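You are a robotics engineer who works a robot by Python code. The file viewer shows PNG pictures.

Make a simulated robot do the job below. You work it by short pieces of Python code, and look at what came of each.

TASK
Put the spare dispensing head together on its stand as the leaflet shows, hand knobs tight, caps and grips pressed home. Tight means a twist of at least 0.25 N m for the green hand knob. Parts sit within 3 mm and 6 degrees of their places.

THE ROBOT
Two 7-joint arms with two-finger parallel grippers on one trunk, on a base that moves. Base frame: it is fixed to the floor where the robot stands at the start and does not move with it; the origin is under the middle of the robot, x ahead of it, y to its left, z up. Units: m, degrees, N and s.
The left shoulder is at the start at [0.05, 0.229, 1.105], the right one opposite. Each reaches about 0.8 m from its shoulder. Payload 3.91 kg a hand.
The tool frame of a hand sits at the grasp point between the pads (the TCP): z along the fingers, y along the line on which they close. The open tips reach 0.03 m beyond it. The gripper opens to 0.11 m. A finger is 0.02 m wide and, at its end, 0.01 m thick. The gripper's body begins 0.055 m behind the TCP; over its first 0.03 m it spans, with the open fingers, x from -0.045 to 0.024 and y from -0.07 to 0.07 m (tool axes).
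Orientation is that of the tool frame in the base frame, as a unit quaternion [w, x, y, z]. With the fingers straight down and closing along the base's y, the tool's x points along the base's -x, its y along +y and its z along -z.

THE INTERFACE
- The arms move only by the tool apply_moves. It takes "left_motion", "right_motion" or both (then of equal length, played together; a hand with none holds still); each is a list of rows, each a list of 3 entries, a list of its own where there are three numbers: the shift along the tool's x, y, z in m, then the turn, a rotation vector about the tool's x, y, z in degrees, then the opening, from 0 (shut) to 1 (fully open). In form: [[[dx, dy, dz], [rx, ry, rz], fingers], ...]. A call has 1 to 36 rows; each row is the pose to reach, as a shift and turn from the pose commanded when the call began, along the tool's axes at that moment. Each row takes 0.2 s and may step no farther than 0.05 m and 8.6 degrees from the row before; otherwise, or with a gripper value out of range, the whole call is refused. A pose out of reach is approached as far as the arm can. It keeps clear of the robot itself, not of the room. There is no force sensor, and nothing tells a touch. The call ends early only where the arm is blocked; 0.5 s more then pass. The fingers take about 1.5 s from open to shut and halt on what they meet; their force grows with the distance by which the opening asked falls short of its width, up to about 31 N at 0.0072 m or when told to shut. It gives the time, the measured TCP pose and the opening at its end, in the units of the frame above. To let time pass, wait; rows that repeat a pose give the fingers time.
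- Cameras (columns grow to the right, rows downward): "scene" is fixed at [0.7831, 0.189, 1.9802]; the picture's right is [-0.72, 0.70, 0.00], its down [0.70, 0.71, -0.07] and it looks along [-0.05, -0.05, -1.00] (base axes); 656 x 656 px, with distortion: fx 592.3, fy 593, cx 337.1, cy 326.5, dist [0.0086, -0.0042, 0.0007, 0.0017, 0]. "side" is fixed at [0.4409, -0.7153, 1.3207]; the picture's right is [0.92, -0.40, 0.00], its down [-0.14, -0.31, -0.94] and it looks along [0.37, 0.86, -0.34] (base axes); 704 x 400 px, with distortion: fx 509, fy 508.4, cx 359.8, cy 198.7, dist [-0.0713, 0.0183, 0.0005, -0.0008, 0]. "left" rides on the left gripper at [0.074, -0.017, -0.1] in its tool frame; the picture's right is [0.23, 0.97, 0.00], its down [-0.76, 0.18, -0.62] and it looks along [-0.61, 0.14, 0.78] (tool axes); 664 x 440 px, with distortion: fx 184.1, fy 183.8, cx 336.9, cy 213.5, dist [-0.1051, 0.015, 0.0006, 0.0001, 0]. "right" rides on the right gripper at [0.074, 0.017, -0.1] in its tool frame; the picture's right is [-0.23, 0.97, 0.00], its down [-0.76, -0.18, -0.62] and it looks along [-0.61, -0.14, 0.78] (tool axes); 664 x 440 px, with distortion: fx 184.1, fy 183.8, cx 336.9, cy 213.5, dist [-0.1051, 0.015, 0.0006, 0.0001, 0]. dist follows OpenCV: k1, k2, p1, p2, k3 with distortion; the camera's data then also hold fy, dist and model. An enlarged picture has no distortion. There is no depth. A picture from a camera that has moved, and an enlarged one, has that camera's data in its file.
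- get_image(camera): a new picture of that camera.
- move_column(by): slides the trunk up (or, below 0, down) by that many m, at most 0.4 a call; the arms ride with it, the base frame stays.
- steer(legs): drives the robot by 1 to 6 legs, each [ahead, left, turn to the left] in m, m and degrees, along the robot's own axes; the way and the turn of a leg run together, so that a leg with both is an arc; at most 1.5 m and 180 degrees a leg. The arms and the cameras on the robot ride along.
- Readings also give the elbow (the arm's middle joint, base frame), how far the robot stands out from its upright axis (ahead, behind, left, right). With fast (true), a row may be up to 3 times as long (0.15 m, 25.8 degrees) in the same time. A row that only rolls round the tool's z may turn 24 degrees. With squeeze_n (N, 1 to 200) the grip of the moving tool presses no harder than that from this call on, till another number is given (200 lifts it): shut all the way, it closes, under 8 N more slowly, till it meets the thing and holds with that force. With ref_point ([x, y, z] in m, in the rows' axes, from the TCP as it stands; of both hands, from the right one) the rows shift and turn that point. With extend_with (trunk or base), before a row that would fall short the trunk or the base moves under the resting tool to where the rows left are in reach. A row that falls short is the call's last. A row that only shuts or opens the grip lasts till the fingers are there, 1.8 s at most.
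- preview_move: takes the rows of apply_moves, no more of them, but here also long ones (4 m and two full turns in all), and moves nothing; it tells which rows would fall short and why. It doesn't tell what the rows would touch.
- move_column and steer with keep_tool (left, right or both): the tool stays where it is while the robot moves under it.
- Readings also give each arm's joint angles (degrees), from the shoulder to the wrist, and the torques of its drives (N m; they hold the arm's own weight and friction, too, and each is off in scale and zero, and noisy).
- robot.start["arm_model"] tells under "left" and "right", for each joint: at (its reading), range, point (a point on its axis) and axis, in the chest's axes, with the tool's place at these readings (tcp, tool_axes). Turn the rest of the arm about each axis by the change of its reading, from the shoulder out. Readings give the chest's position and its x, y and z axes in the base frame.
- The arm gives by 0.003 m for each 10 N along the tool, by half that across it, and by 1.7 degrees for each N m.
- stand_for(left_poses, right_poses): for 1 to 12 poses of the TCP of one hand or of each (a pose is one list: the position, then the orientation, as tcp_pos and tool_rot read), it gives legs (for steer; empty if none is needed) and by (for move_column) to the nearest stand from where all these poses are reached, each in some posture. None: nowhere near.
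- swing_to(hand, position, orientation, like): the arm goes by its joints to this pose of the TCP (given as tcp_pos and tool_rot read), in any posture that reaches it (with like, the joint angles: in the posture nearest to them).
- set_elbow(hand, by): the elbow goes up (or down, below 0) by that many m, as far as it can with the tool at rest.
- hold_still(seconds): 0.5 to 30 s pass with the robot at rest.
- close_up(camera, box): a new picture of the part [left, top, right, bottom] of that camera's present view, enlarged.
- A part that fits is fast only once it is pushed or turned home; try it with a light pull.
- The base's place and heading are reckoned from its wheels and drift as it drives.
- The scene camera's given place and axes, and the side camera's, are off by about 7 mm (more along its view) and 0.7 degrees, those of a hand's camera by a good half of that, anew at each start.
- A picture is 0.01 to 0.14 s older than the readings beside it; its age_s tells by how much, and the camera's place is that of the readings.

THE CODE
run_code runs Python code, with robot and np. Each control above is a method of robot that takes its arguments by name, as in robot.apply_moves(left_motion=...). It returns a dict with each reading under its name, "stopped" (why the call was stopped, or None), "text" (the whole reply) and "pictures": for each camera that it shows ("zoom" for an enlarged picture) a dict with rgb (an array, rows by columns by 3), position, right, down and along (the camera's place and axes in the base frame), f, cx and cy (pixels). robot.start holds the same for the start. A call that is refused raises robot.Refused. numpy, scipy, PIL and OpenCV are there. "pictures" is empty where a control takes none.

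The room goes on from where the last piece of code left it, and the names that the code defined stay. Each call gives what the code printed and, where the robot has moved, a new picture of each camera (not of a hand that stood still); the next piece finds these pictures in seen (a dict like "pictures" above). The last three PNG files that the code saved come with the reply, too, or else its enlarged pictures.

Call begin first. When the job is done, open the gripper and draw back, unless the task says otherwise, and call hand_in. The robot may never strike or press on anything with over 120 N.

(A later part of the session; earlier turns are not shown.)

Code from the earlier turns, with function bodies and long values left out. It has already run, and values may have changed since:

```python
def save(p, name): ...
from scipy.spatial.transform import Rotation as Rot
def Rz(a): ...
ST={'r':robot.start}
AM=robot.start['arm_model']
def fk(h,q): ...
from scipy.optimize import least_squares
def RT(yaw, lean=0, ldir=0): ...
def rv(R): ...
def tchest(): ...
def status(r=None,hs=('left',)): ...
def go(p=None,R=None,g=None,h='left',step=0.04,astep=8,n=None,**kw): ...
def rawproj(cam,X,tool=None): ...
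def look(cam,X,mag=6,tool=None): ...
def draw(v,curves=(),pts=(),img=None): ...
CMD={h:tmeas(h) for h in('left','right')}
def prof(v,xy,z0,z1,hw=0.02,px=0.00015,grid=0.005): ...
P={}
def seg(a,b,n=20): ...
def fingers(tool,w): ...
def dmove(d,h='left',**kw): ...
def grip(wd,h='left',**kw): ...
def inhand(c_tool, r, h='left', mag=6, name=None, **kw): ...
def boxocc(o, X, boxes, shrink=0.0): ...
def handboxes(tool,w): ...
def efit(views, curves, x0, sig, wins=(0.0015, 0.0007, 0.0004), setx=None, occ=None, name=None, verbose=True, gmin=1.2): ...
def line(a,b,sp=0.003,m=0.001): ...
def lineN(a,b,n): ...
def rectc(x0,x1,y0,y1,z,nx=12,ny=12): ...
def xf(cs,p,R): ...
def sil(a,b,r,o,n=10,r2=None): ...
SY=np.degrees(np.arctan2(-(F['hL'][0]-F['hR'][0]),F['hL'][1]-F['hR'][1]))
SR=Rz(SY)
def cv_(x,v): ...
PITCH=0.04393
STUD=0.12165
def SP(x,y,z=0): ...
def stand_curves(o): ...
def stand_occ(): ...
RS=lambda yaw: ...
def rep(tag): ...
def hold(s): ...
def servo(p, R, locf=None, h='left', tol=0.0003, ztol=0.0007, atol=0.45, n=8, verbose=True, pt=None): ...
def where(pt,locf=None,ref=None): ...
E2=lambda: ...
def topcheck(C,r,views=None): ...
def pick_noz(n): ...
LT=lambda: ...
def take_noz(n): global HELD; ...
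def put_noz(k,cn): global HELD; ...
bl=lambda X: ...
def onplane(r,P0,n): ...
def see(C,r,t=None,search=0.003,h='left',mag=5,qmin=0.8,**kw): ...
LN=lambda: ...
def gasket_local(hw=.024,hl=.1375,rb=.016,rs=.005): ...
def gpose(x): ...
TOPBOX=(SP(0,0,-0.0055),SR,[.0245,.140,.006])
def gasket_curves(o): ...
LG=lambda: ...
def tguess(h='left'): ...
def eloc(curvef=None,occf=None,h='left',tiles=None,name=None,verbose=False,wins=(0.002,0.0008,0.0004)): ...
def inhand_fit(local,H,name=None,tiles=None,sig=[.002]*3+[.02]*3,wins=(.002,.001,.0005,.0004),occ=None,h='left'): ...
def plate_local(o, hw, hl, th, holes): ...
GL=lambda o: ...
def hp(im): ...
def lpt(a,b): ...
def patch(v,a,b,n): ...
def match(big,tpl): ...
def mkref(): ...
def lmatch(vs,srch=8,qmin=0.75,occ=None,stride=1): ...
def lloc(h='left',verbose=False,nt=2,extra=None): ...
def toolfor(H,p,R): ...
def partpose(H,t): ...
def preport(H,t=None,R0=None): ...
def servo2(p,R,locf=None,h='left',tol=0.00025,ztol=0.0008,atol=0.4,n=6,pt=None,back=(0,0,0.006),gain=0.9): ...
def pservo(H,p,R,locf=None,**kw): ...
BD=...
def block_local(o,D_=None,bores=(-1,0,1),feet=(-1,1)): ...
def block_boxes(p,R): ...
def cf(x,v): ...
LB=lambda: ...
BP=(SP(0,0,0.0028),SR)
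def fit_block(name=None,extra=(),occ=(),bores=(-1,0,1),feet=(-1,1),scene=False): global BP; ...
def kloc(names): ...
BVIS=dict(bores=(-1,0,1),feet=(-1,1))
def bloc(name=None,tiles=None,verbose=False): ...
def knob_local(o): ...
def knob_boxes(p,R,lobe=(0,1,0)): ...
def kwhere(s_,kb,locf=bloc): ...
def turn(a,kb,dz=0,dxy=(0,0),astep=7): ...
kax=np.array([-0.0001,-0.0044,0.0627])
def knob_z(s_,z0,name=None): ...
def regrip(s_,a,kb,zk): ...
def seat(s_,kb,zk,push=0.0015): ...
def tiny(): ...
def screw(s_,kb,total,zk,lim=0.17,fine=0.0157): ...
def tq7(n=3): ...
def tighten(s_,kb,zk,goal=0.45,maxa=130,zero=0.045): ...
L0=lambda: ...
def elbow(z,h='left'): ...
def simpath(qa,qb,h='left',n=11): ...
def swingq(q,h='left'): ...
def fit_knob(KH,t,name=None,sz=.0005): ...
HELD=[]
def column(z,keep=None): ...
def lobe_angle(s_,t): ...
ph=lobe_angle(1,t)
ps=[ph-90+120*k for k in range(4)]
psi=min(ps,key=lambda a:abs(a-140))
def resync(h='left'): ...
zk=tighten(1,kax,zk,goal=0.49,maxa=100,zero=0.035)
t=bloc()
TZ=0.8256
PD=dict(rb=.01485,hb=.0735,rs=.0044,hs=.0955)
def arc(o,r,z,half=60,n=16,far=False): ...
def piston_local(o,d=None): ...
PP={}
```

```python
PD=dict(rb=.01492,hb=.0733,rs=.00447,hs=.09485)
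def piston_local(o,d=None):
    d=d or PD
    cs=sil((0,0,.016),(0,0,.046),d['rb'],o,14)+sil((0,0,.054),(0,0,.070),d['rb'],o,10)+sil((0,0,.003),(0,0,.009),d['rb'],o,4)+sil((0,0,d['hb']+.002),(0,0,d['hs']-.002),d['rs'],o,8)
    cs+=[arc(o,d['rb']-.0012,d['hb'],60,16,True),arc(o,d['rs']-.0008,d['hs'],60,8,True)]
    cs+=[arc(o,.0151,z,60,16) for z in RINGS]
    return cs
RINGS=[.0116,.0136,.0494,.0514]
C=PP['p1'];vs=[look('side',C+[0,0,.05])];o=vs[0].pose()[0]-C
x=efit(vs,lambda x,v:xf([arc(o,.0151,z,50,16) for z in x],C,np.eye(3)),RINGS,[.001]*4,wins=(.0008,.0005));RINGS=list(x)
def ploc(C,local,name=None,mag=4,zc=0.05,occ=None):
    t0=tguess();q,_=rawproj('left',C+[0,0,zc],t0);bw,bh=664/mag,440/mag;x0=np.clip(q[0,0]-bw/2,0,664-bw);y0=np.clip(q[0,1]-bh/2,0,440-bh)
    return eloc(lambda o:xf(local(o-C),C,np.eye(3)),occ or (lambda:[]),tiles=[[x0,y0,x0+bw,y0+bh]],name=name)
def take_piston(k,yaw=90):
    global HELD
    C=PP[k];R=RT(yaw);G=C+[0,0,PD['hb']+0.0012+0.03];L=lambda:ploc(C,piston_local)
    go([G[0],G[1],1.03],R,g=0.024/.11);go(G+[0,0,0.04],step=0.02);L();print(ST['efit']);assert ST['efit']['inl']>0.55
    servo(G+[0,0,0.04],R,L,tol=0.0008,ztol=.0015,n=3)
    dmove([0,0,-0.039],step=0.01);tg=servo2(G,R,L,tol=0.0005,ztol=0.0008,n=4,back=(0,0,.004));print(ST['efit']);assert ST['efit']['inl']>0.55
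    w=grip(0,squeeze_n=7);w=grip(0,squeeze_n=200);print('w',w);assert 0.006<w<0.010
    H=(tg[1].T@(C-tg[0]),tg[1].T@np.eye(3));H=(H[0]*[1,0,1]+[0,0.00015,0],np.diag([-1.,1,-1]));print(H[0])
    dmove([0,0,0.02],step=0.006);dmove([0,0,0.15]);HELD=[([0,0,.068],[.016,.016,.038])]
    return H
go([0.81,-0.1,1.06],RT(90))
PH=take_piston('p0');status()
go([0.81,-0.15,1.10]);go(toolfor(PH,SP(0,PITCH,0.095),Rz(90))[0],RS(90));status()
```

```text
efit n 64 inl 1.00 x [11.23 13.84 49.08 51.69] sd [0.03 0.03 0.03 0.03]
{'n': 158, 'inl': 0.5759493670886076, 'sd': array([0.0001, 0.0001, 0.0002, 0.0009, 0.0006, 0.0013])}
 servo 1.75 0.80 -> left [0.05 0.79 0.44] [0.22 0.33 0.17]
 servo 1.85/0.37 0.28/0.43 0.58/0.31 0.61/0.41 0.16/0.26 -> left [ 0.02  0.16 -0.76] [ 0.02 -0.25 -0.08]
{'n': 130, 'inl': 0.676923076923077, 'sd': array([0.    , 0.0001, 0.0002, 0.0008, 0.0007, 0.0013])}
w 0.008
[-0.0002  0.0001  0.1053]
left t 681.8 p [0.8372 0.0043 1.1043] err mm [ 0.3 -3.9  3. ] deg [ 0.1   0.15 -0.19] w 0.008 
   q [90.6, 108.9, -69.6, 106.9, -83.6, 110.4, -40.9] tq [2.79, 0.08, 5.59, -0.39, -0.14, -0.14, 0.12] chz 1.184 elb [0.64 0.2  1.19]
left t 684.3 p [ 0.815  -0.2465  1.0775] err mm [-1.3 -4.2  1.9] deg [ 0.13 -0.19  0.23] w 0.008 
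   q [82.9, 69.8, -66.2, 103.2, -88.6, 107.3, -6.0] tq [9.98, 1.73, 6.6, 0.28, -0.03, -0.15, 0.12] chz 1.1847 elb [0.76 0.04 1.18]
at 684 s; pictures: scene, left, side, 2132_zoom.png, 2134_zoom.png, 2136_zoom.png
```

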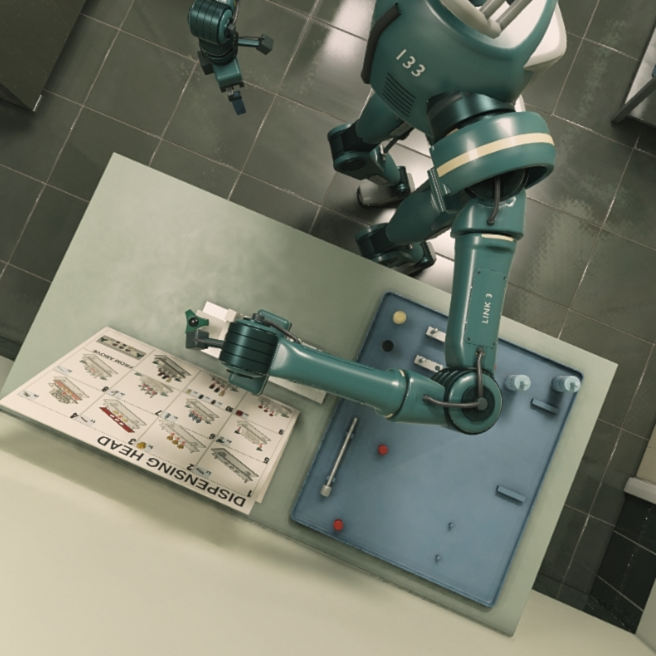

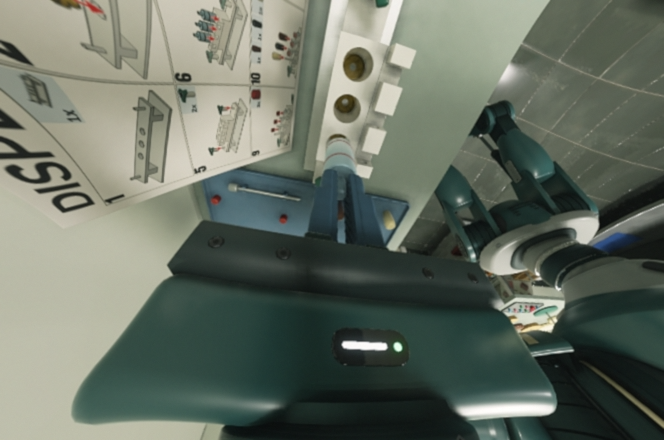

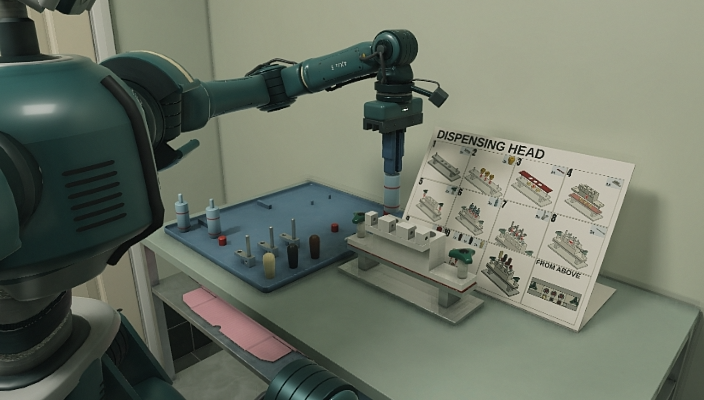

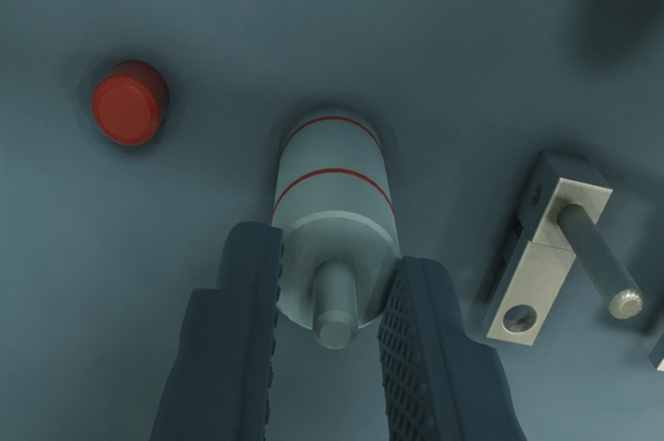

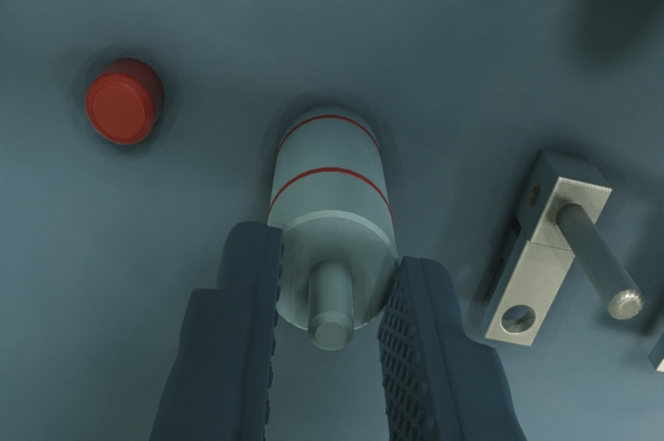

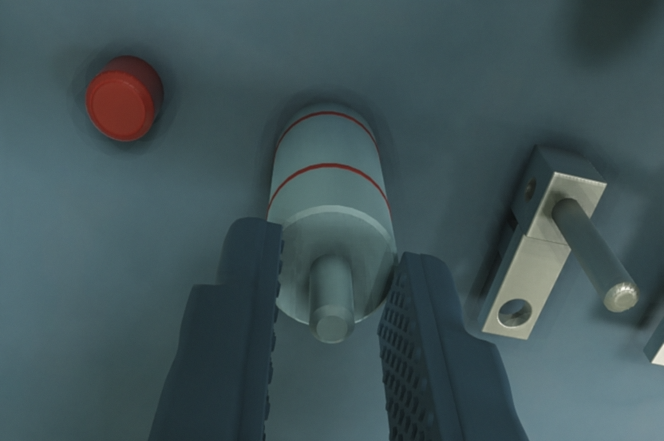

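```python
def fit_held(H,t,local,zc,zpiv,name=None,sig=(.001,.0004,.0007,.008,.015,1e-5),occ=(),mag=5,extra=()):
    c=H[0]+H[1]@[0,0,zpiv];p0=partpose(H,t)
    vs=[look('left',p0[0]+p0[1]@[0,0,zc],mag,t),look('side',p0[0]+p0[1]@[0,0,zc])]+list(extra);w=ST['r']['left_gripper_width']
    def W_(x):
        Rr=Rot.from_rotvec(x[3:]).as_matrix();return (c+x[:3]+Rr@(H[0]-c),Rr@H[1])
    x=efit(vs,lambda x,v:xf(local((v.pose()[0]-p0[0])@p0[1]),*partpose(W_(x),t)),np.zeros(6),sig,wins=(.0015,.0008,.0005,.0004),occ=lambda x,v:handboxes(t,w)+block_boxes(*BP)+list(occ),name=name)
    return W_(x)
def BPt(x,y,z): return BP[0]+BP[1]@np.array([x,y,z],float)
def BORE(k,dz=0): return BPt(0,k*PITCH,BD['ht'])+[0,0,dz]
XOCC=[(SP(0,s_*STUD,.04),SR,[.026,.026,.027]) for s_ in(-1,1)];STATIC=[TOPBOX]+block_boxes(*BP)+XOCC
def both():
    t1=lloc();t2=bloc();print(' l-b',np.round((t1[0]-t2[0])*1e3,2),np.round(rv(t1[1]@t2[1].T),2),ST['efit']['inl']);return t2
t=both();CMD['left']=(t[0].copy(),CMD['left'][1])
PH=fit_held(PH,t,piston_local,0.045,0.084,'a.png');print(PH)
def upright(H,yaw):
    # tool rotation with the given yaw that puts the part's z upright
    R=RT(yaw);a=R@H[1][:,2];ax=np.cross(a,[0,0,1]);return Rot.from_rotvec(ax).as_matrix()@R
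Rp=upright(PH,90+SY);go(BORE(1,0.006)-Rp@PH[0],Rp,step=0.008)
t=servo(BORE(1,0.002),Rp,bloc,pt=PH[0],tol=0.00025,atol=0.5,n=10)
vd=look('side',BORE(1,.02));save(prof(vd,BORE(1),BORE(1)[2]-0.015,BORE(1)[2]+0.06,0.025,0.00013),'b.png')
```

```text
l-b [ 0.07 -0.28  0.2 ] [ 0.03  0.05 -0.03] 0.8973305954825462
efit n 223 inl 0.75 x [-0.58 -0.03  1.5   3.5   0.58  0.  ] sd [0.04 0.05 0.02 0.97 0.78 0.01]
(array([-0.0007, -0.0002,  0.1068]), array([[-1.    ,  0.    , -0.0006],
       [-0.    ,  1.    ,  0.0035],
       [ 0.0006,  0.0035, -1.    ]]))
 servo 1.44 1.41 0.65 0.71 1.04 0.65 0.60 0.61 0.72 0.60 0.59 -> left [ 0.22  0.55 -0.54] [-0.04 -0.12 -0.17]
at 689 s; pictures: scene, left, side, a.png, b.png
```

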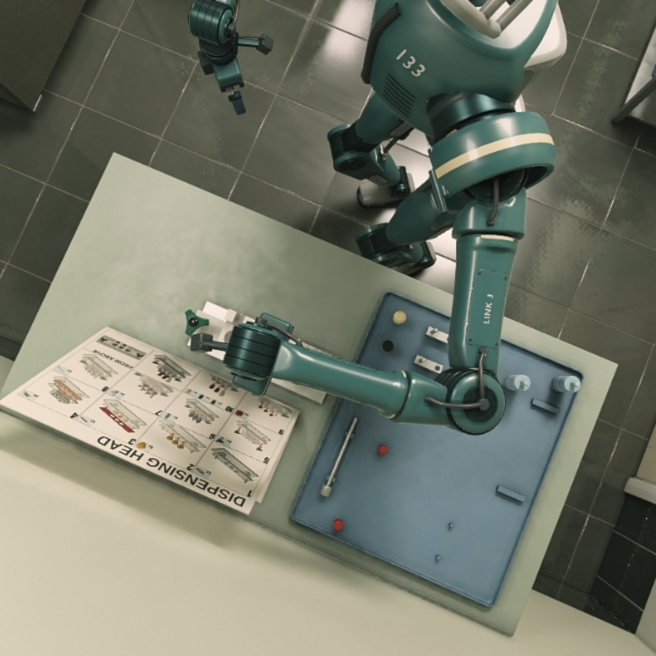

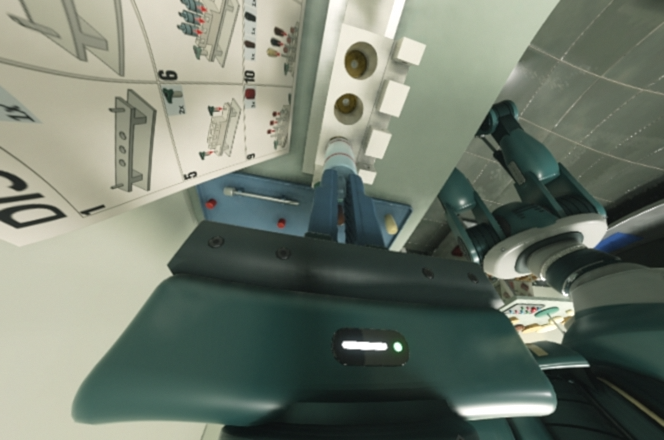

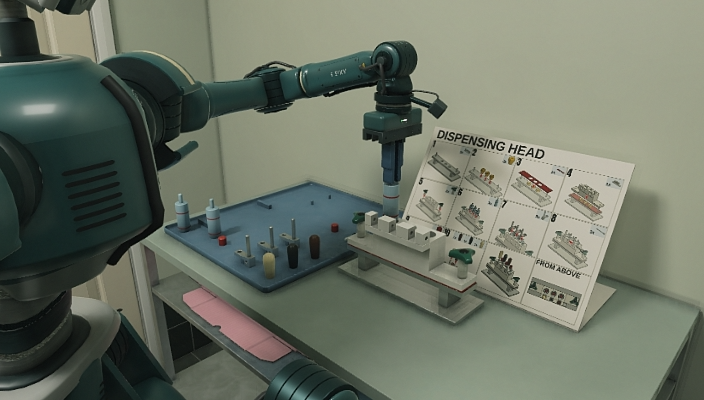

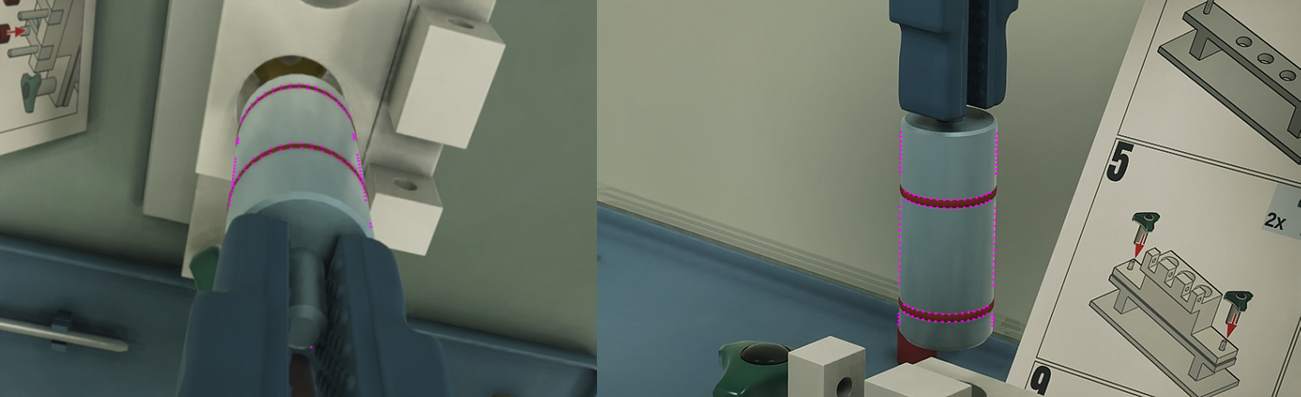

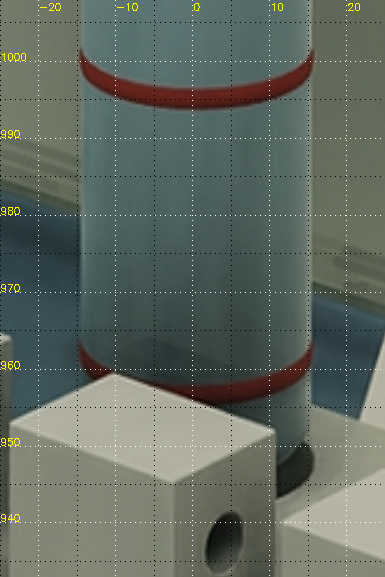

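```python
def push_down(pt,ref,steps,locf=None,lim=0.002,tag=''):
    locf=locf or bloc;d0=None;log=[]
    for dz in [0]+list(steps):
        if dz: dmove([0,0,-dz],check=False,step=0.0025)
        t=locf();X=t[0]+t[1]@pt;c=CMD['left'][0]+CMD['left'][1]@pt;d=(X-c)[2]
        if d0 is None:d0=min(d,0.001) if False else d
        e=(X-ref)@SR;print(' %s at'%tag,np.round(e*1e3,2),'lag %.1f'%((d-d0)*1e3),'tq',ST['r']['left_joint torques'][:6],'w',ST['r']['left_gripper_width'])
        if d-d0>lim: print(' resisting');return e,d-d0
    return e,d-d0
e,lag=push_down(PH[0],BORE(1),[.002,.002,.003,.005,.005,.005,.01,.01,.005,.005,.004,.003,.003,.002,.002])
save(look('side',BORE(1,.01)).img,'a.png')
```

```text
at [-0.22 -0.55  2.54] lag 0.0 tq [9.84, 1.57, 6.13, 0.13, -0.11, -0.17] w 0.008
  at [ 0.12  0.16 -0.74] lag -1.3 tq [9.84, 2.15, 6.29, 0.32, -0.01, -0.18] w 0.008
  at [-0.01  0.22 -2.17] lag -0.7 tq [9.89, 2.45, 6.44, 0.33, -0.1, -0.17] w 0.008
  at [ 0.46 -0.58 -5.67] lag -1.2 tq [9.86, 1.69, 6.67, -0.31, -0.1, -0.11] w 0.008
  at [  0.22  -0.42 -10.73] lag -1.3 tq [9.96, 2.28, 6.43, 0.27, -0.13, -0.1] w 0.008
  at [  0.24  -0.35 -15.18] lag -0.7 tq [10.09, 2.51, 6.52, 0.65, -0.11, -0.13] w 0.008
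  at [ -0.12   0.06 -20.18] lag -0.7 tq [9.83, 1.79, 6.7, 0.1, 0.0, -0.05] w 0.008
  at [  0.23  -0.54 -28.94] lag 0.5 tq [9.74, 1.74, 6.45, -0.06, -0.05, -0.16] w 0.008
  at [ -0.39   0.46 -40.26] lag -0.8 tq [9.83, 1.47, 6.65, 0.18, -0.01, 0.0] w 0.008
  at [ -0.44   0.16 -45.27] lag -0.8 tq [9.57, 2.03, 6.21, 0.36, -0.07, -0.13] w 0.008
  at [ -0.4    0.1  -50.58] lag -1.1 tq [9.75, 2.55, 6.49, 0.4, -0.1, -0.09] w 0.008
  at [ -0.49   0.27 -54.03] lag -0.6 tq [9.26, 2.8, 6.13, 0.75, 0.05, 0.11] w 0.008
  at [ -0.49  -0.26 -56.66] lag -0.2 tq [9.56, 1.79, 6.5, 0.3, 0.14, -0.21] w 0.008
  at [ -0.42  -0.3  -59.42] lag 0.0 tq [9.72, 2.64, 6.42, 0.51, -0.12, -0.13] w 0.008
  at [ -0.46  -0.23 -61.24] lag 0.2 tq [9.07, 2.56, 5.74, 0.47, -0.14, -0.19] w 0.008
  at [ -0.47  -0.23 -61.25] lag 2.2 tq [7.91, 2.52, 5.1, 0.61, -0.18, -0.34] w 0.008
 resisting
at 701 s; pictures: scene, left, side, a.png
```

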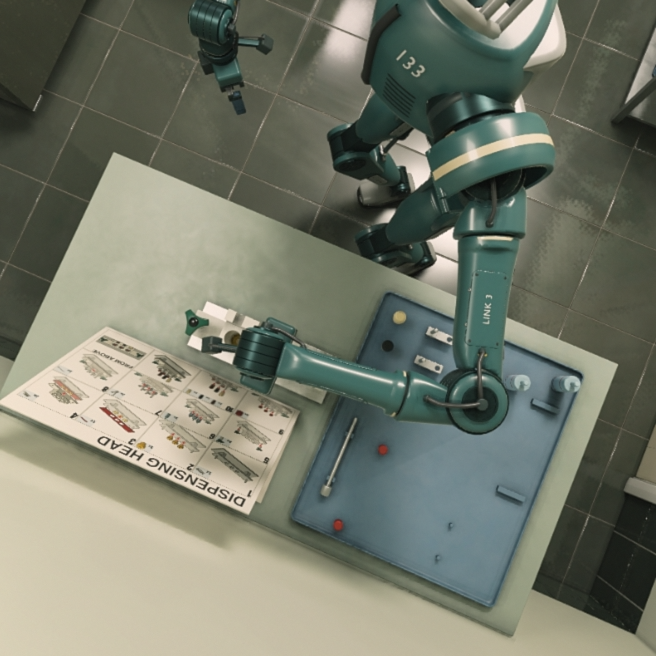

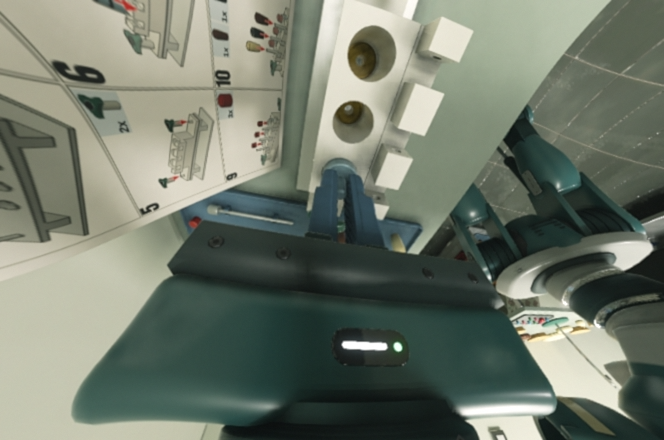

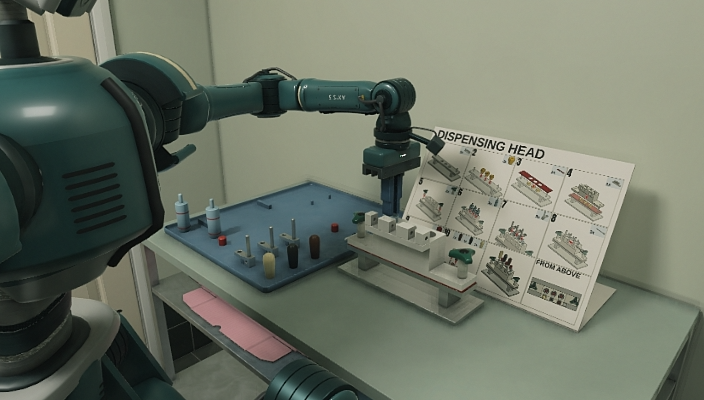

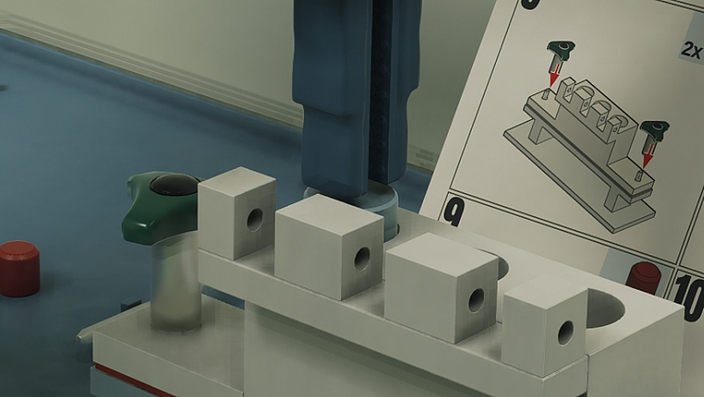

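```python
PIST={}
def release_piston(k):
    global HELD
    dmove([0,0,0.0012],check=False);grip(0.019);HELD=[];dmove([0,0,0.035],step=0.01)
    BVIS['bores']=tuple(b for b in BVIS['bores'] if b!=k)
    XOCC.append((BORE(k,0.006),SR,[.0155,.0155,.007]));XOCC.append((BORE(k,0.022),SR,[.005,.005,.013]))
    t=bloc();C=BORE(k,-0.0605);vs=[look('left',C+[0,0,.08],6,t),look('side',C+[0,0,.08])];o={id(v):v.pose()[0]-C for v in vs}
    def lc(o): return sil((0,0,.063),(0,0,.071),PD['rb'],o,6)+sil((0,0,PD['hb']+.002),(0,0,PD['hs']-.002),PD['rs'],o,10)+[arc(o,PD['rb']-.0012,PD['hb'],70,20,True),arc(o,PD['rs']-.0008,PD['hs'],70,12,True)]
    x=efit(vs,lambda x,v:xf(lc(o[id(v)]),C+x,np.eye(3)),np.zeros(3),[.001]*3,wins=(.001,.0005,.0004),occ=lambda x,v:handboxes(t,.019)+block_boxes(*BP),name='b.png')
    PIST[k]=C+x
def put_piston(k,PH):
    go([0.81,-0.10,1.10]);go(toolfor(PH,SP(0,k*PITCH,0.125),Rz(90))[0],RS(90));go(toolfor(PH,SP(0,k*PITCH,0.100),Rz(90))[0],step=0.012)
    t=both();CMD['left']=(t[0].copy(),CMD['left'][1])
    PH=fit_held(PH,t,piston_local,0.045,0.084,'a.png');print(PH[0],PH[1][:,2])
    Rp=upright(PH,90+SY);go(BORE(k,0.006)-Rp@PH[0],Rp,step=0.008)
    t=servo(BORE(k,0.0025),Rp,bloc,pt=PH[0],tol=0.00045,atol=0.5,n=8)
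    e,lag=push_down(PH[0],BORE(k),[.002,.002,.003,.005,.008,.01,.01,.01,.006,.004,.002,.002,.002])
    assert e[2]<-0.059
    release_piston(k)
release_piston(1)
go([0.80,-0.1,1.07]);go([0.74,0.12,1.05],RT(120));PH=take_piston('p1',120);status()
put_piston(0,PH)
```

```text
efit n 116 inl 0.63 x [-0.49 -0.31 -0.42] sd [0.02 0.03 0.03]
Traceback (most recent call last):
  File "code86", line 22, in <module>
    go([0.80,-0.1,1.07]);go([0.74,0.12,1.05],RT(120));PH=take_piston('p1',120);status()
                                                         ~~~~~~~~~~~^^^^^^^^^^
  File "code83", line 18, in take_piston
    go([G[0],G[1],1.03],R,g=0.024/.11);go(G+[0,0,0.04],step=0.02);L();print(ST['efit']);assert ST['efit']['inl']>0.55
    ~~^^^^^^^^^^^^^^^^^^^^^^^^^^^^^^^^
  File "code16", line 53, in go
    return play(h,[(a,b,g) for a,b in interp(p0,R0,p,R,step,astep,n)],**kw)
  File "code20", line 11, in play
    if 'short' in pv['text'] and 'no row' not in pv['text'].lower(): raise Short(pv['text'])
                                                                     ^^^^^^^^^^^^^^^^^^^^^^^
Short: left hand would fall short: row 2, 3 (row 2: joint 2, 6 at its end (1 is at the shoulder); short by 0.017 m and 0.0 degrees; another posture of the arm reaches the last pose; with extend_with the robot looks for a place from which the rows are in reach)
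at 706 s; pictures: scene, left, side, b.png
```

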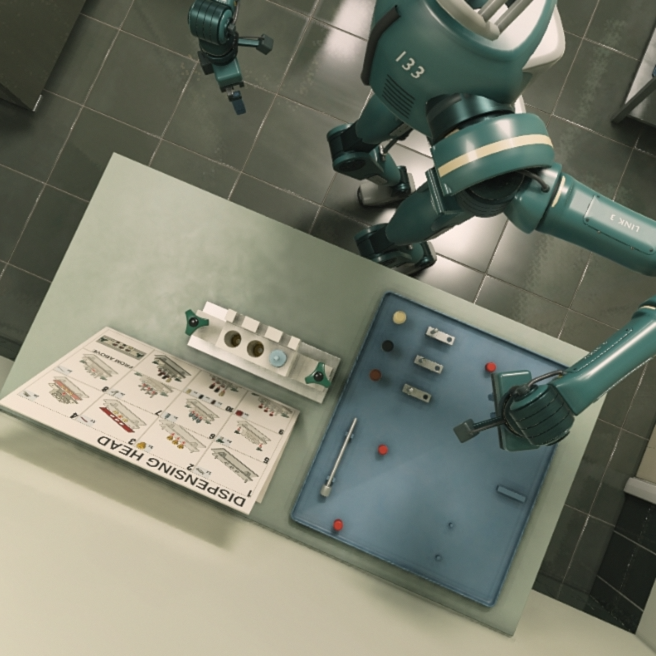

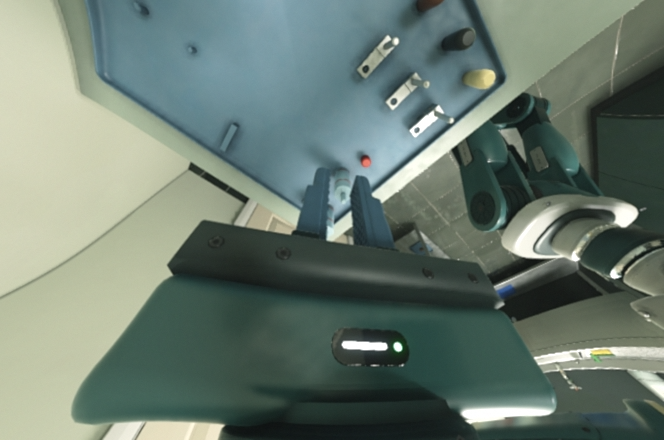

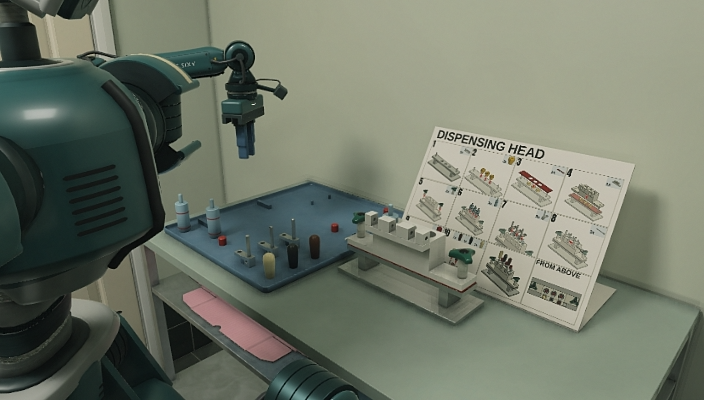

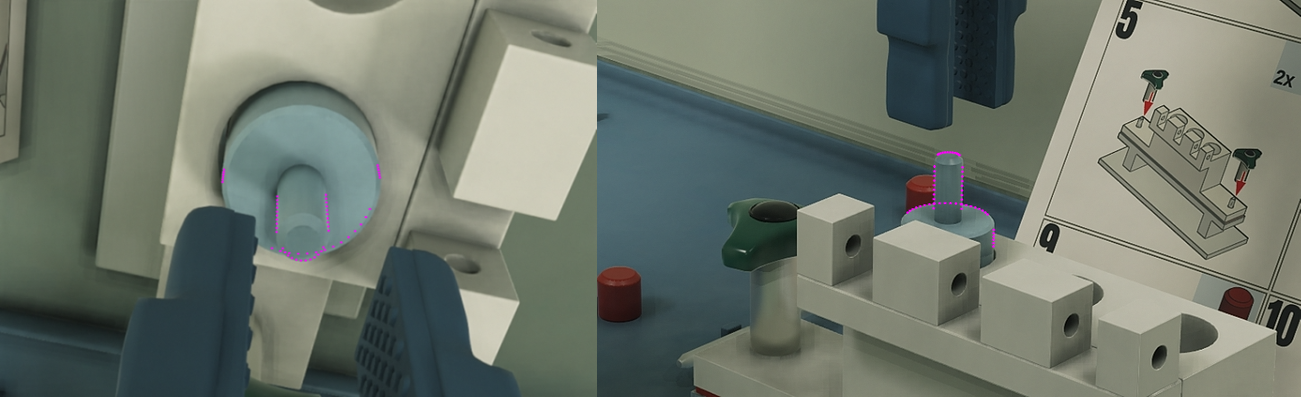

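```python
status()
def ikz(h,p,R,q0,ez,dzc=0,wz=30):
    c,Rc=tchest();c=c+[0,0,dzc];pc=Rc.T@(np.array(p)-c);Rl=Rc.T@R;rg=np.array(AM[h]['range'])
    def f(q):
        a,B,pts,_=fk(h,q);return np.r_[(a-pc)*1000,rv(B.T@Rl)*5,wz*((c+Rc@pts[3])[2]-ez),0.002*(q-q0)]
    s=least_squares(f,np.clip(q0,rg[:,0]+3.1,rg[:,1]-3.1),bounds=(rg[:,0]+3,rg[:,1]-3));pts=fk(h,s.x)[2]
    return np.round(s.x),round(float(np.linalg.norm(s.fun[:6])),1),np.round(c+Rc@pts[3],2)
for nm,p in [('p1',[.674,.18,.93]),('p1up',[.674,.18,1.04]),('p2',[.639,.264,.93]),('p2up',[.639,.264,1.04]),('lev0',[.649,.02,.87]),('cream',[.65,-.07,.88])]:
  for dz in(0,0.07):
    for q0,ez in [([60,130,-80,110,-70,70,-30],1.25),([-30,130,-60,110,-30,50,-30],1.4),([-30,60,60,110,-100,100,-60],1.1)]:
        print(nm,dz,*ikz('left',p,RT(120),np.array(q0,float),ez+dz,dz))
```

```text
left t 705.9 p [0.7406 0.1194 1.0494] err mm [ 0.6 -0.6 -0.6] deg [-0.09  0.08 -0.06] w 0.0191 
   q [85.6, 141.4, -77.3, 121.7, -81.7, 96.7, -28.8] tq [-4.16, 1.03, 5.65, -0.47, -0.13, 0.0, 0.12] chz 1.1798 elb [0.48 0.26 1.2 ]
p1 0 [  29.  144. -104.  125.  -56.   25.  -58.] 0.3 [0.54 0.17 1.39]
p1 0 [  18.  142. -102.  125.  -36.   18.  -75.] 0.0 [0.57 0.14 1.4 ]
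p1 0 [ -63.   18.   83.  125. -111.  106.  -49.] 0.0 [0.38 0.22 1.05]
p1 0.07 [  69.  144. -118.  120.  -95.   47.  -36.] 0.0 [0.47 0.25 1.33]
p1 0.07 [  12.  127. -103.  120.   -8.    6. -100.] 0.0 [0.64 0.15 1.42]
p1 0.07 [ -63.   16.   70.  120. -118.   94.  -50.] 0.0 [0.38 0.21 1.11]
p1up 0 [ 99. 144. -79. 119. -88. 112. -36.] 52.6 [0.46 0.26 1.15]
p1up 0 [ -63.  144. -104.  123.   73.   78. -169.] 14.3 [ 0.75 -0.09  1.29]
p1up 0 [ -63.   20.   99.  128. -101.  112.  -47.] 48.4 [0.4  0.22 1.05]
p1up 0.07 [ -53.  143.  -92.  126.   76.   56. -169.] 0.4 [ 0.74 -0.06  1.39]
p1up 0.07 [ -32.  144.  -95.  126.   63.   40. -161.] 0.1 [ 0.69 -0.02  1.45]
p1up 0.07 [ -63.   20.   90.  126. -106.  112.  -47.] 1.3 [0.4  0.22 1.12]
p2 0 [  29.  144. -118.  114.  -27.   24.  -98.] 0.1 [0.53 0.17 1.39]
p2 0 [  20.  140. -118.  114.   -3.   22. -118.] 0.0 [0.57 0.15 1.39]
p2 0 [ -63.   11.   91.  114. -112.  106.  -68.] 0.0 [0.35 0.21 1.04]
p2 0.07 [  57.  144. -125.  110.  -71.   31.  -64.] 0.1 [0.48 0.23 1.37]
p2 0.07 [  28.  129. -124.  110.   -1.   14. -120.] 0.1 [0.59 0.18 1.41]
p2 0.07 [ -63.    9.   79.  110. -117.   94.  -69.] 0.0 [0.35 0.2  1.11]
p2up 0 [ -36.  137. -116.  114.   60.   63. -169.] 0.3 [0.71 0.   1.36]
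p2up 0 [ -22.  142. -117.  114.   48.   53. -161.] 0.0 [0.67 0.02 1.4 ]
p2up 0 [ -63.   13.  105.  118. -106.  112.  -67.] 52.3 [0.36 0.21 1.05]
p2up 0.07 [ -24.  132. -111.  115.   61.   46. -169.] 0.2 [0.7  0.05 1.43]
p2up 0.07 [  -4.  139. -115.  115.   38.   34. -153.] 0.0 [0.63 0.08 1.47]
p2up 0.07 [ -63.   13.   97.  115. -109.  112.  -67.] 4.6 [0.36 0.21 1.12]
lev0 0 [  62.  126. -110.  141. -115.   51.   11.] 8.0 [0.57 0.23 1.25]
lev0 0 [ -17.  129.  -63.  141.   17.  -13. -100.] 8.0 [0.7  0.06 1.35]
lev0 0 [ -63.   28.   51.  141. -123.   94.  -13.] 8.0 [0.44 0.23 1.05]
lev0 0.07 [  27.  108.  -96.  134. -140.   33.   43.] 0.0 [0.67 0.17 1.32]
lev0 0.07 [-40. 118. -47. 134.  -0. -23. -81.] 0.1 [0.74 0.05 1.34]
lev0 0.07 [ -63.   29.   37.  134. -134.   82.  -12.] 0.0 [0.44 0.23 1.12]
cream 0 [  20.  108.  -63.  141. -112.   51.   35.] 20.6 [0.68 0.16 1.26]
cream 0 [-36. 139. -31. 141.  41. -14. -99.] 20.6 [ 0.72 -0.03  1.35]
cream 0 [ -62.   60.   38.  141. -117.   85.   19.] 20.7 [0.6  0.22 1.1 ]
cream 0.07 [ -40.  112.  -23.  137. -139.   37.   67.] 0.0 [0.74 0.07 1.32]
cream 0.07 [-60. 140. -21. 137.  -0. -24. -54.] 0.1 [ 0.75 -0.08  1.35]
cream 0.07 [ -61.   63.   21.  137. -131.   73.   25.] 0.0 [0.61 0.21 1.17]
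at 706 s; pictures: none, as the robot has not moved
```

```python
def column(z):
    by=z-ST['r']['chest position'][2];r=robot.move_column(by=float(by));ST['r']=r
    for h in('left','right'): CMD[h]=(tguess(h)[0],CMD[h][1])
    if r['stopped']: print(r['stopped'])
go([0.78,0.14,0.95]);column(1.26);go([0.77,0.15,0.97]);elbow(1.42);status()
def take_piston(k,yaw=90,out=(0.78,0.14)):
    global HELD
    C=PP[k];R=RT(yaw);G=C+[0,0,PD['hb']+0.0005+0.03];L=lambda:ploc(C,piston_local)
    go(G+[0,0,0.035],R,g=0.024/.11,step=0.02);status();L();print(ST['efit']);assert ST['efit']['inl']>0.5
    servo(G+[0,0,0.035],R,L,tol=0.0008,ztol=.0015,n=3)
    dmove([0,0,-0.033],step=0.01);tg=servo2(G+[0,0,.001],R,L,tol=0.0005,ztol=0.0008,n=4,back=(0,0,.004));print(ST['efit']);assert ST['efit']['inl']>0.5
    w=grip(0,squeeze_n=7);w=grip(0,squeeze_n=200);print('w',w);assert 0.006<w<0.010
    H=(tg[1].T@(C-tg[0]),tg[1].T@np.eye(3));H=(H[0]*[1,0,1]+[0,0.00015,0],np.diag([-1.,1,-1]));print(H[0])
    dmove([0,0,0.028],step=0.007);go([out[0],out[1],CMD['left'][0][2]],step=0.02);go([0.82,0.08,1.08]);HELD=[([0,0,.068],[.016,.016,.038])]
    return H
PH=take_piston('p1',120);status();tiny()
```

```text
left t 711.4 p [0.7679 0.1479 0.9722] err mm [-2.1 -2.1  2.2] deg [0.15 0.17 0.05] w 0.0191 
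   q [26.1, 127.2, -91.0, 110.8, -59.7, 29.8, -44.5] tq [0.03, 10.42, 2.34, -1.85, -0.04, -0.12, 0.09] chz 1.2636 elb [0.61 0.17 1.42]
left t 713.0 p [0.6725 0.181  0.9672] err mm [-1.6  1.4  2.8] deg [ 0.15  0.17 -0.06] w 0.024 
   q [28.1, 134.9, -107.8, 122.2, -63.1, 17.0, -50.8] tq [-2.05, 9.34, 1.47, -1.37, 0.0, 0.03, 0.07] chz 1.2636 elb [0.58 0.18 1.44]
{'n': 158, 'inl': 0.5569620253164557, 'sd': array([0.0001, 0.0001, 0.0002, 0.0008, 0.0008, 0.0013])}
 servo 0.91 0.62 -> left [-0.18  0.59  0.53] [-0.04 -0.07 -0.04]
 servo 0.95/0.15 0.19/0.20 0.94/0.19 0.34/0.16 -> left [0.15 0.31 0.63] [-0.1  -0.12 -0.05]
{'n': 133, 'inl': 0.5714285714285714, 'sd': array([0.0001, 0.0001, 0.0002, 0.0008, 0.0008, 0.0013])}
w 0.0083
[0.0001 0.0001 0.1042]
left t 724.8 p [0.82   0.0775 1.0815] err mm [-0.  -2.5  1.5] deg [0.31 0.18 0.05] w 0.0082 
   q [23.0, 134.8, -66.2, 110.7, -54.2, 50.4, -37.1] tq [1.7, 10.75, 3.43, -2.39, 0.03, -0.01, 0.04] chz 1.2622 elb [0.6  0.15 1.45]
at 725 s; pictures: scene, right, left, side, z.png
```

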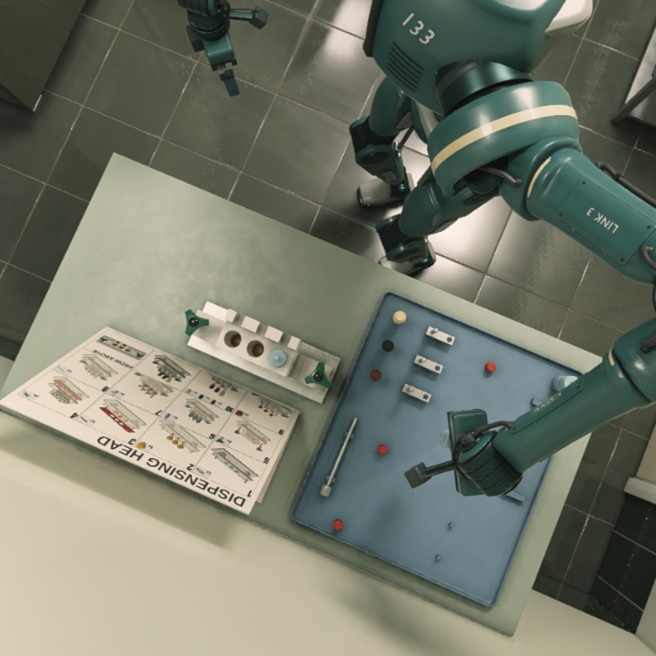

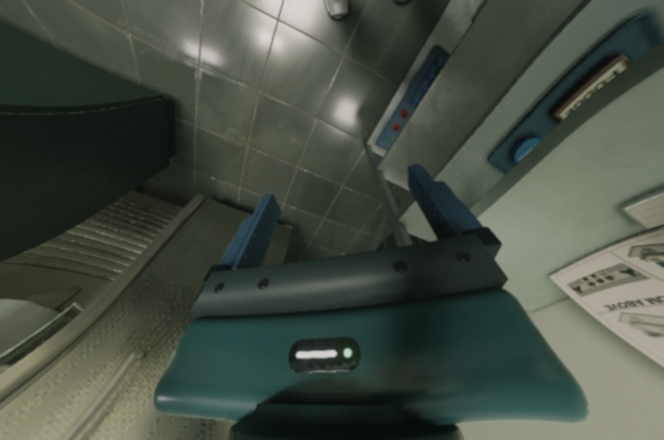

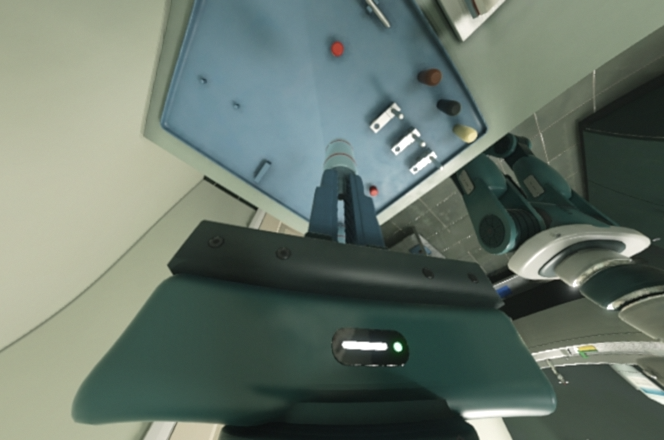

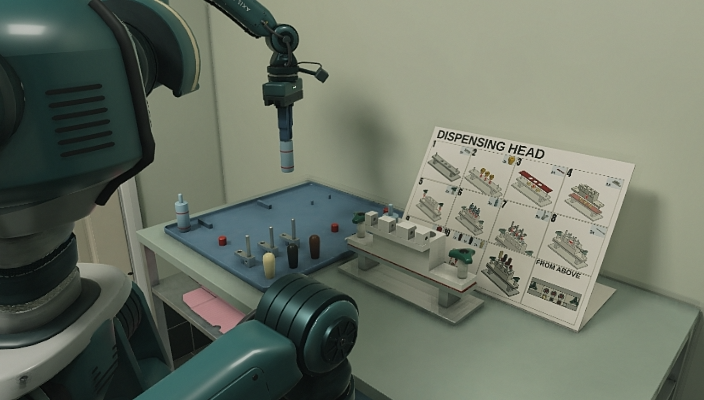

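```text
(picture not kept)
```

```python
def put_piston(k,PH):
    go([0.83,0.0,1.11],RT(90));elbow(1.25);status();go(toolfor(PH,SP(0,k*PITCH,0.132),Rz(90))[0],RS(90));go(toolfor(PH,SP(0,k*PITCH,0.100),Rz(90))[0],step=0.012);status()
    t=both();CMD['left']=(t[0].copy(),CMD['left'][1])
    PH=fit_held(PH,t,piston_local,0.045,0.084,'a.png');print(PH[0],PH[1][:,2])
    Rp=upright(PH,90+SY);go(BORE(k,0.006)-Rp@PH[0],Rp,step=0.008)
    t=servo(BORE(k,0.0025),Rp,bloc,pt=PH[0],tol=0.00045,atol=0.5,n=8)
    e,lag=push_down(PH[0],BORE(k),[.002,.002,.003,.005,.008,.01,.01,.01,.006,.004,.002,.002,.002],lim=0.0022)
    assert e[2]<-0.059
    release_piston(k)
put_piston(0,PH)
```

```text
left t 728.5 p [ 0.8291 -0.0002  1.1109] err mm [-0.9 -0.2  0.9] deg [0.25 0.03 0.09] w 0.0082 
   q [99.1, 112.6, -89.7, 112.7, -90.0, 99.6, -39.7] tq [1.78, -1.14, 6.75, 0.31, 0.0, -0.04, 0.12] chz 1.2678 elb [0.62 0.21 1.25]
left t 731.5 p [ 0.8164 -0.2861  1.0785] err mm [-0.4 -0.1 -1. ] deg [-0.09 -0.06 -0.08] w 0.0082 
   q [89.4, 65.2, -88.9, 99.7, -90.3, 90.6, -4.8] tq [11.61, 0.01, 6.71, -0.07, -0.06, -0.09, 0.1] chz 1.2676 elb [0.77 0.01 1.27]
 l-b [-0.05 -0.58  0.27] [ 0.24 -0.02 -0.14] 0.8312655086848635
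efit n 222 inl 0.68 x [ 0.36  0.2   0.73  3.9  -6.96  0.  ] sd [0.05 0.06 0.03 1.02 0.88 0.01]
[-0.0001  0.      0.1049] [ 0.007   0.0039 -1.    ]
 servo 0.28 0.62 0.47 0.84 0.28 -> left [ 0.22  0.18 -0.17] [-0.05 -0.14 -0.  ]
  at [-0.22 -0.18  2.67] lag 0.0 tq [11.94, 0.28, 6.88, 0.06, 0.01, 0.01] w 0.0082
  at [-0.14 -0.24  1.56] lag 0.9 tq [11.27, 0.55, 6.58, 0.19, -0.1, -0.14] w 0.0082
  at [-0.93 -0.62 -0.92] lag 0.4 tq [11.2, 0.74, 6.68, 0.45, -0.12, -0.12] w 0.0082
  at [-0.08 -0.46 -2.86] lag 1.5 tq [10.11, 0.42, 5.96, 0.78, 0.25, -0.6] w 0.0082
  at [-0.13 -0.49 -8.4 ] lag 0.9 tq [11.33, 0.91, 6.61, 0.19, 0.06, -0.24] w 0.0082
  at [  0.64  -0.16 -16.45] lag 0.9 tq [11.42, 1.66, 6.58, 0.13, -0.09, -0.1] w 0.0082
  at [ -0.06  -0.66 -26.84] lag 0.5 tq [11.67, 1.18, 6.83, 0.59, 0.01, -0.14] w 0.0082
  at [  0.1   -0.37 -36.95] lag 0.4 tq [11.48, 0.71, 6.76, 0.35, -0.1, -0.15] w 0.0082
  at [  0.39  -0.67 -47.11] lag 0.2 tq [11.49, 0.89, 6.54, 0.28, -0.08, -0.12] w 0.0082
  at [  0.42  -0.7  -52.38] lag 0.9 tq [11.49, 0.75, 6.56, 0.16, -0.1, -0.08] w 0.0082
  at [  0.39  -0.77 -56.5 ] lag 0.8 tq [11.64, 0.6, 6.5, 0.28, -0.09, -0.11] w 0.0082
  at [  0.43  -0.75 -58.43] lag 0.9 tq [11.39, 0.74, 6.72, 0.25, -0.13, -0.13] w 0.0082
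  at [  0.39  -0.7  -60.43] lag 0.9 tq [11.46, 1.03, 6.37, 0.21, -0.11, -0.12] w 0.0082
  at [  0.41  -0.74 -60.98] lag 2.3 tq [9.67, 0.59, 5.36, 0.08, -0.12, -0.34] w 0.0082
 resisting
efit n 117 inl 0.63 x [-0.1  -0.55 -0.54] sd [0.02 0.03 0.03]
at 748 s; pictures: scene, left, side, a.png, b.png
```

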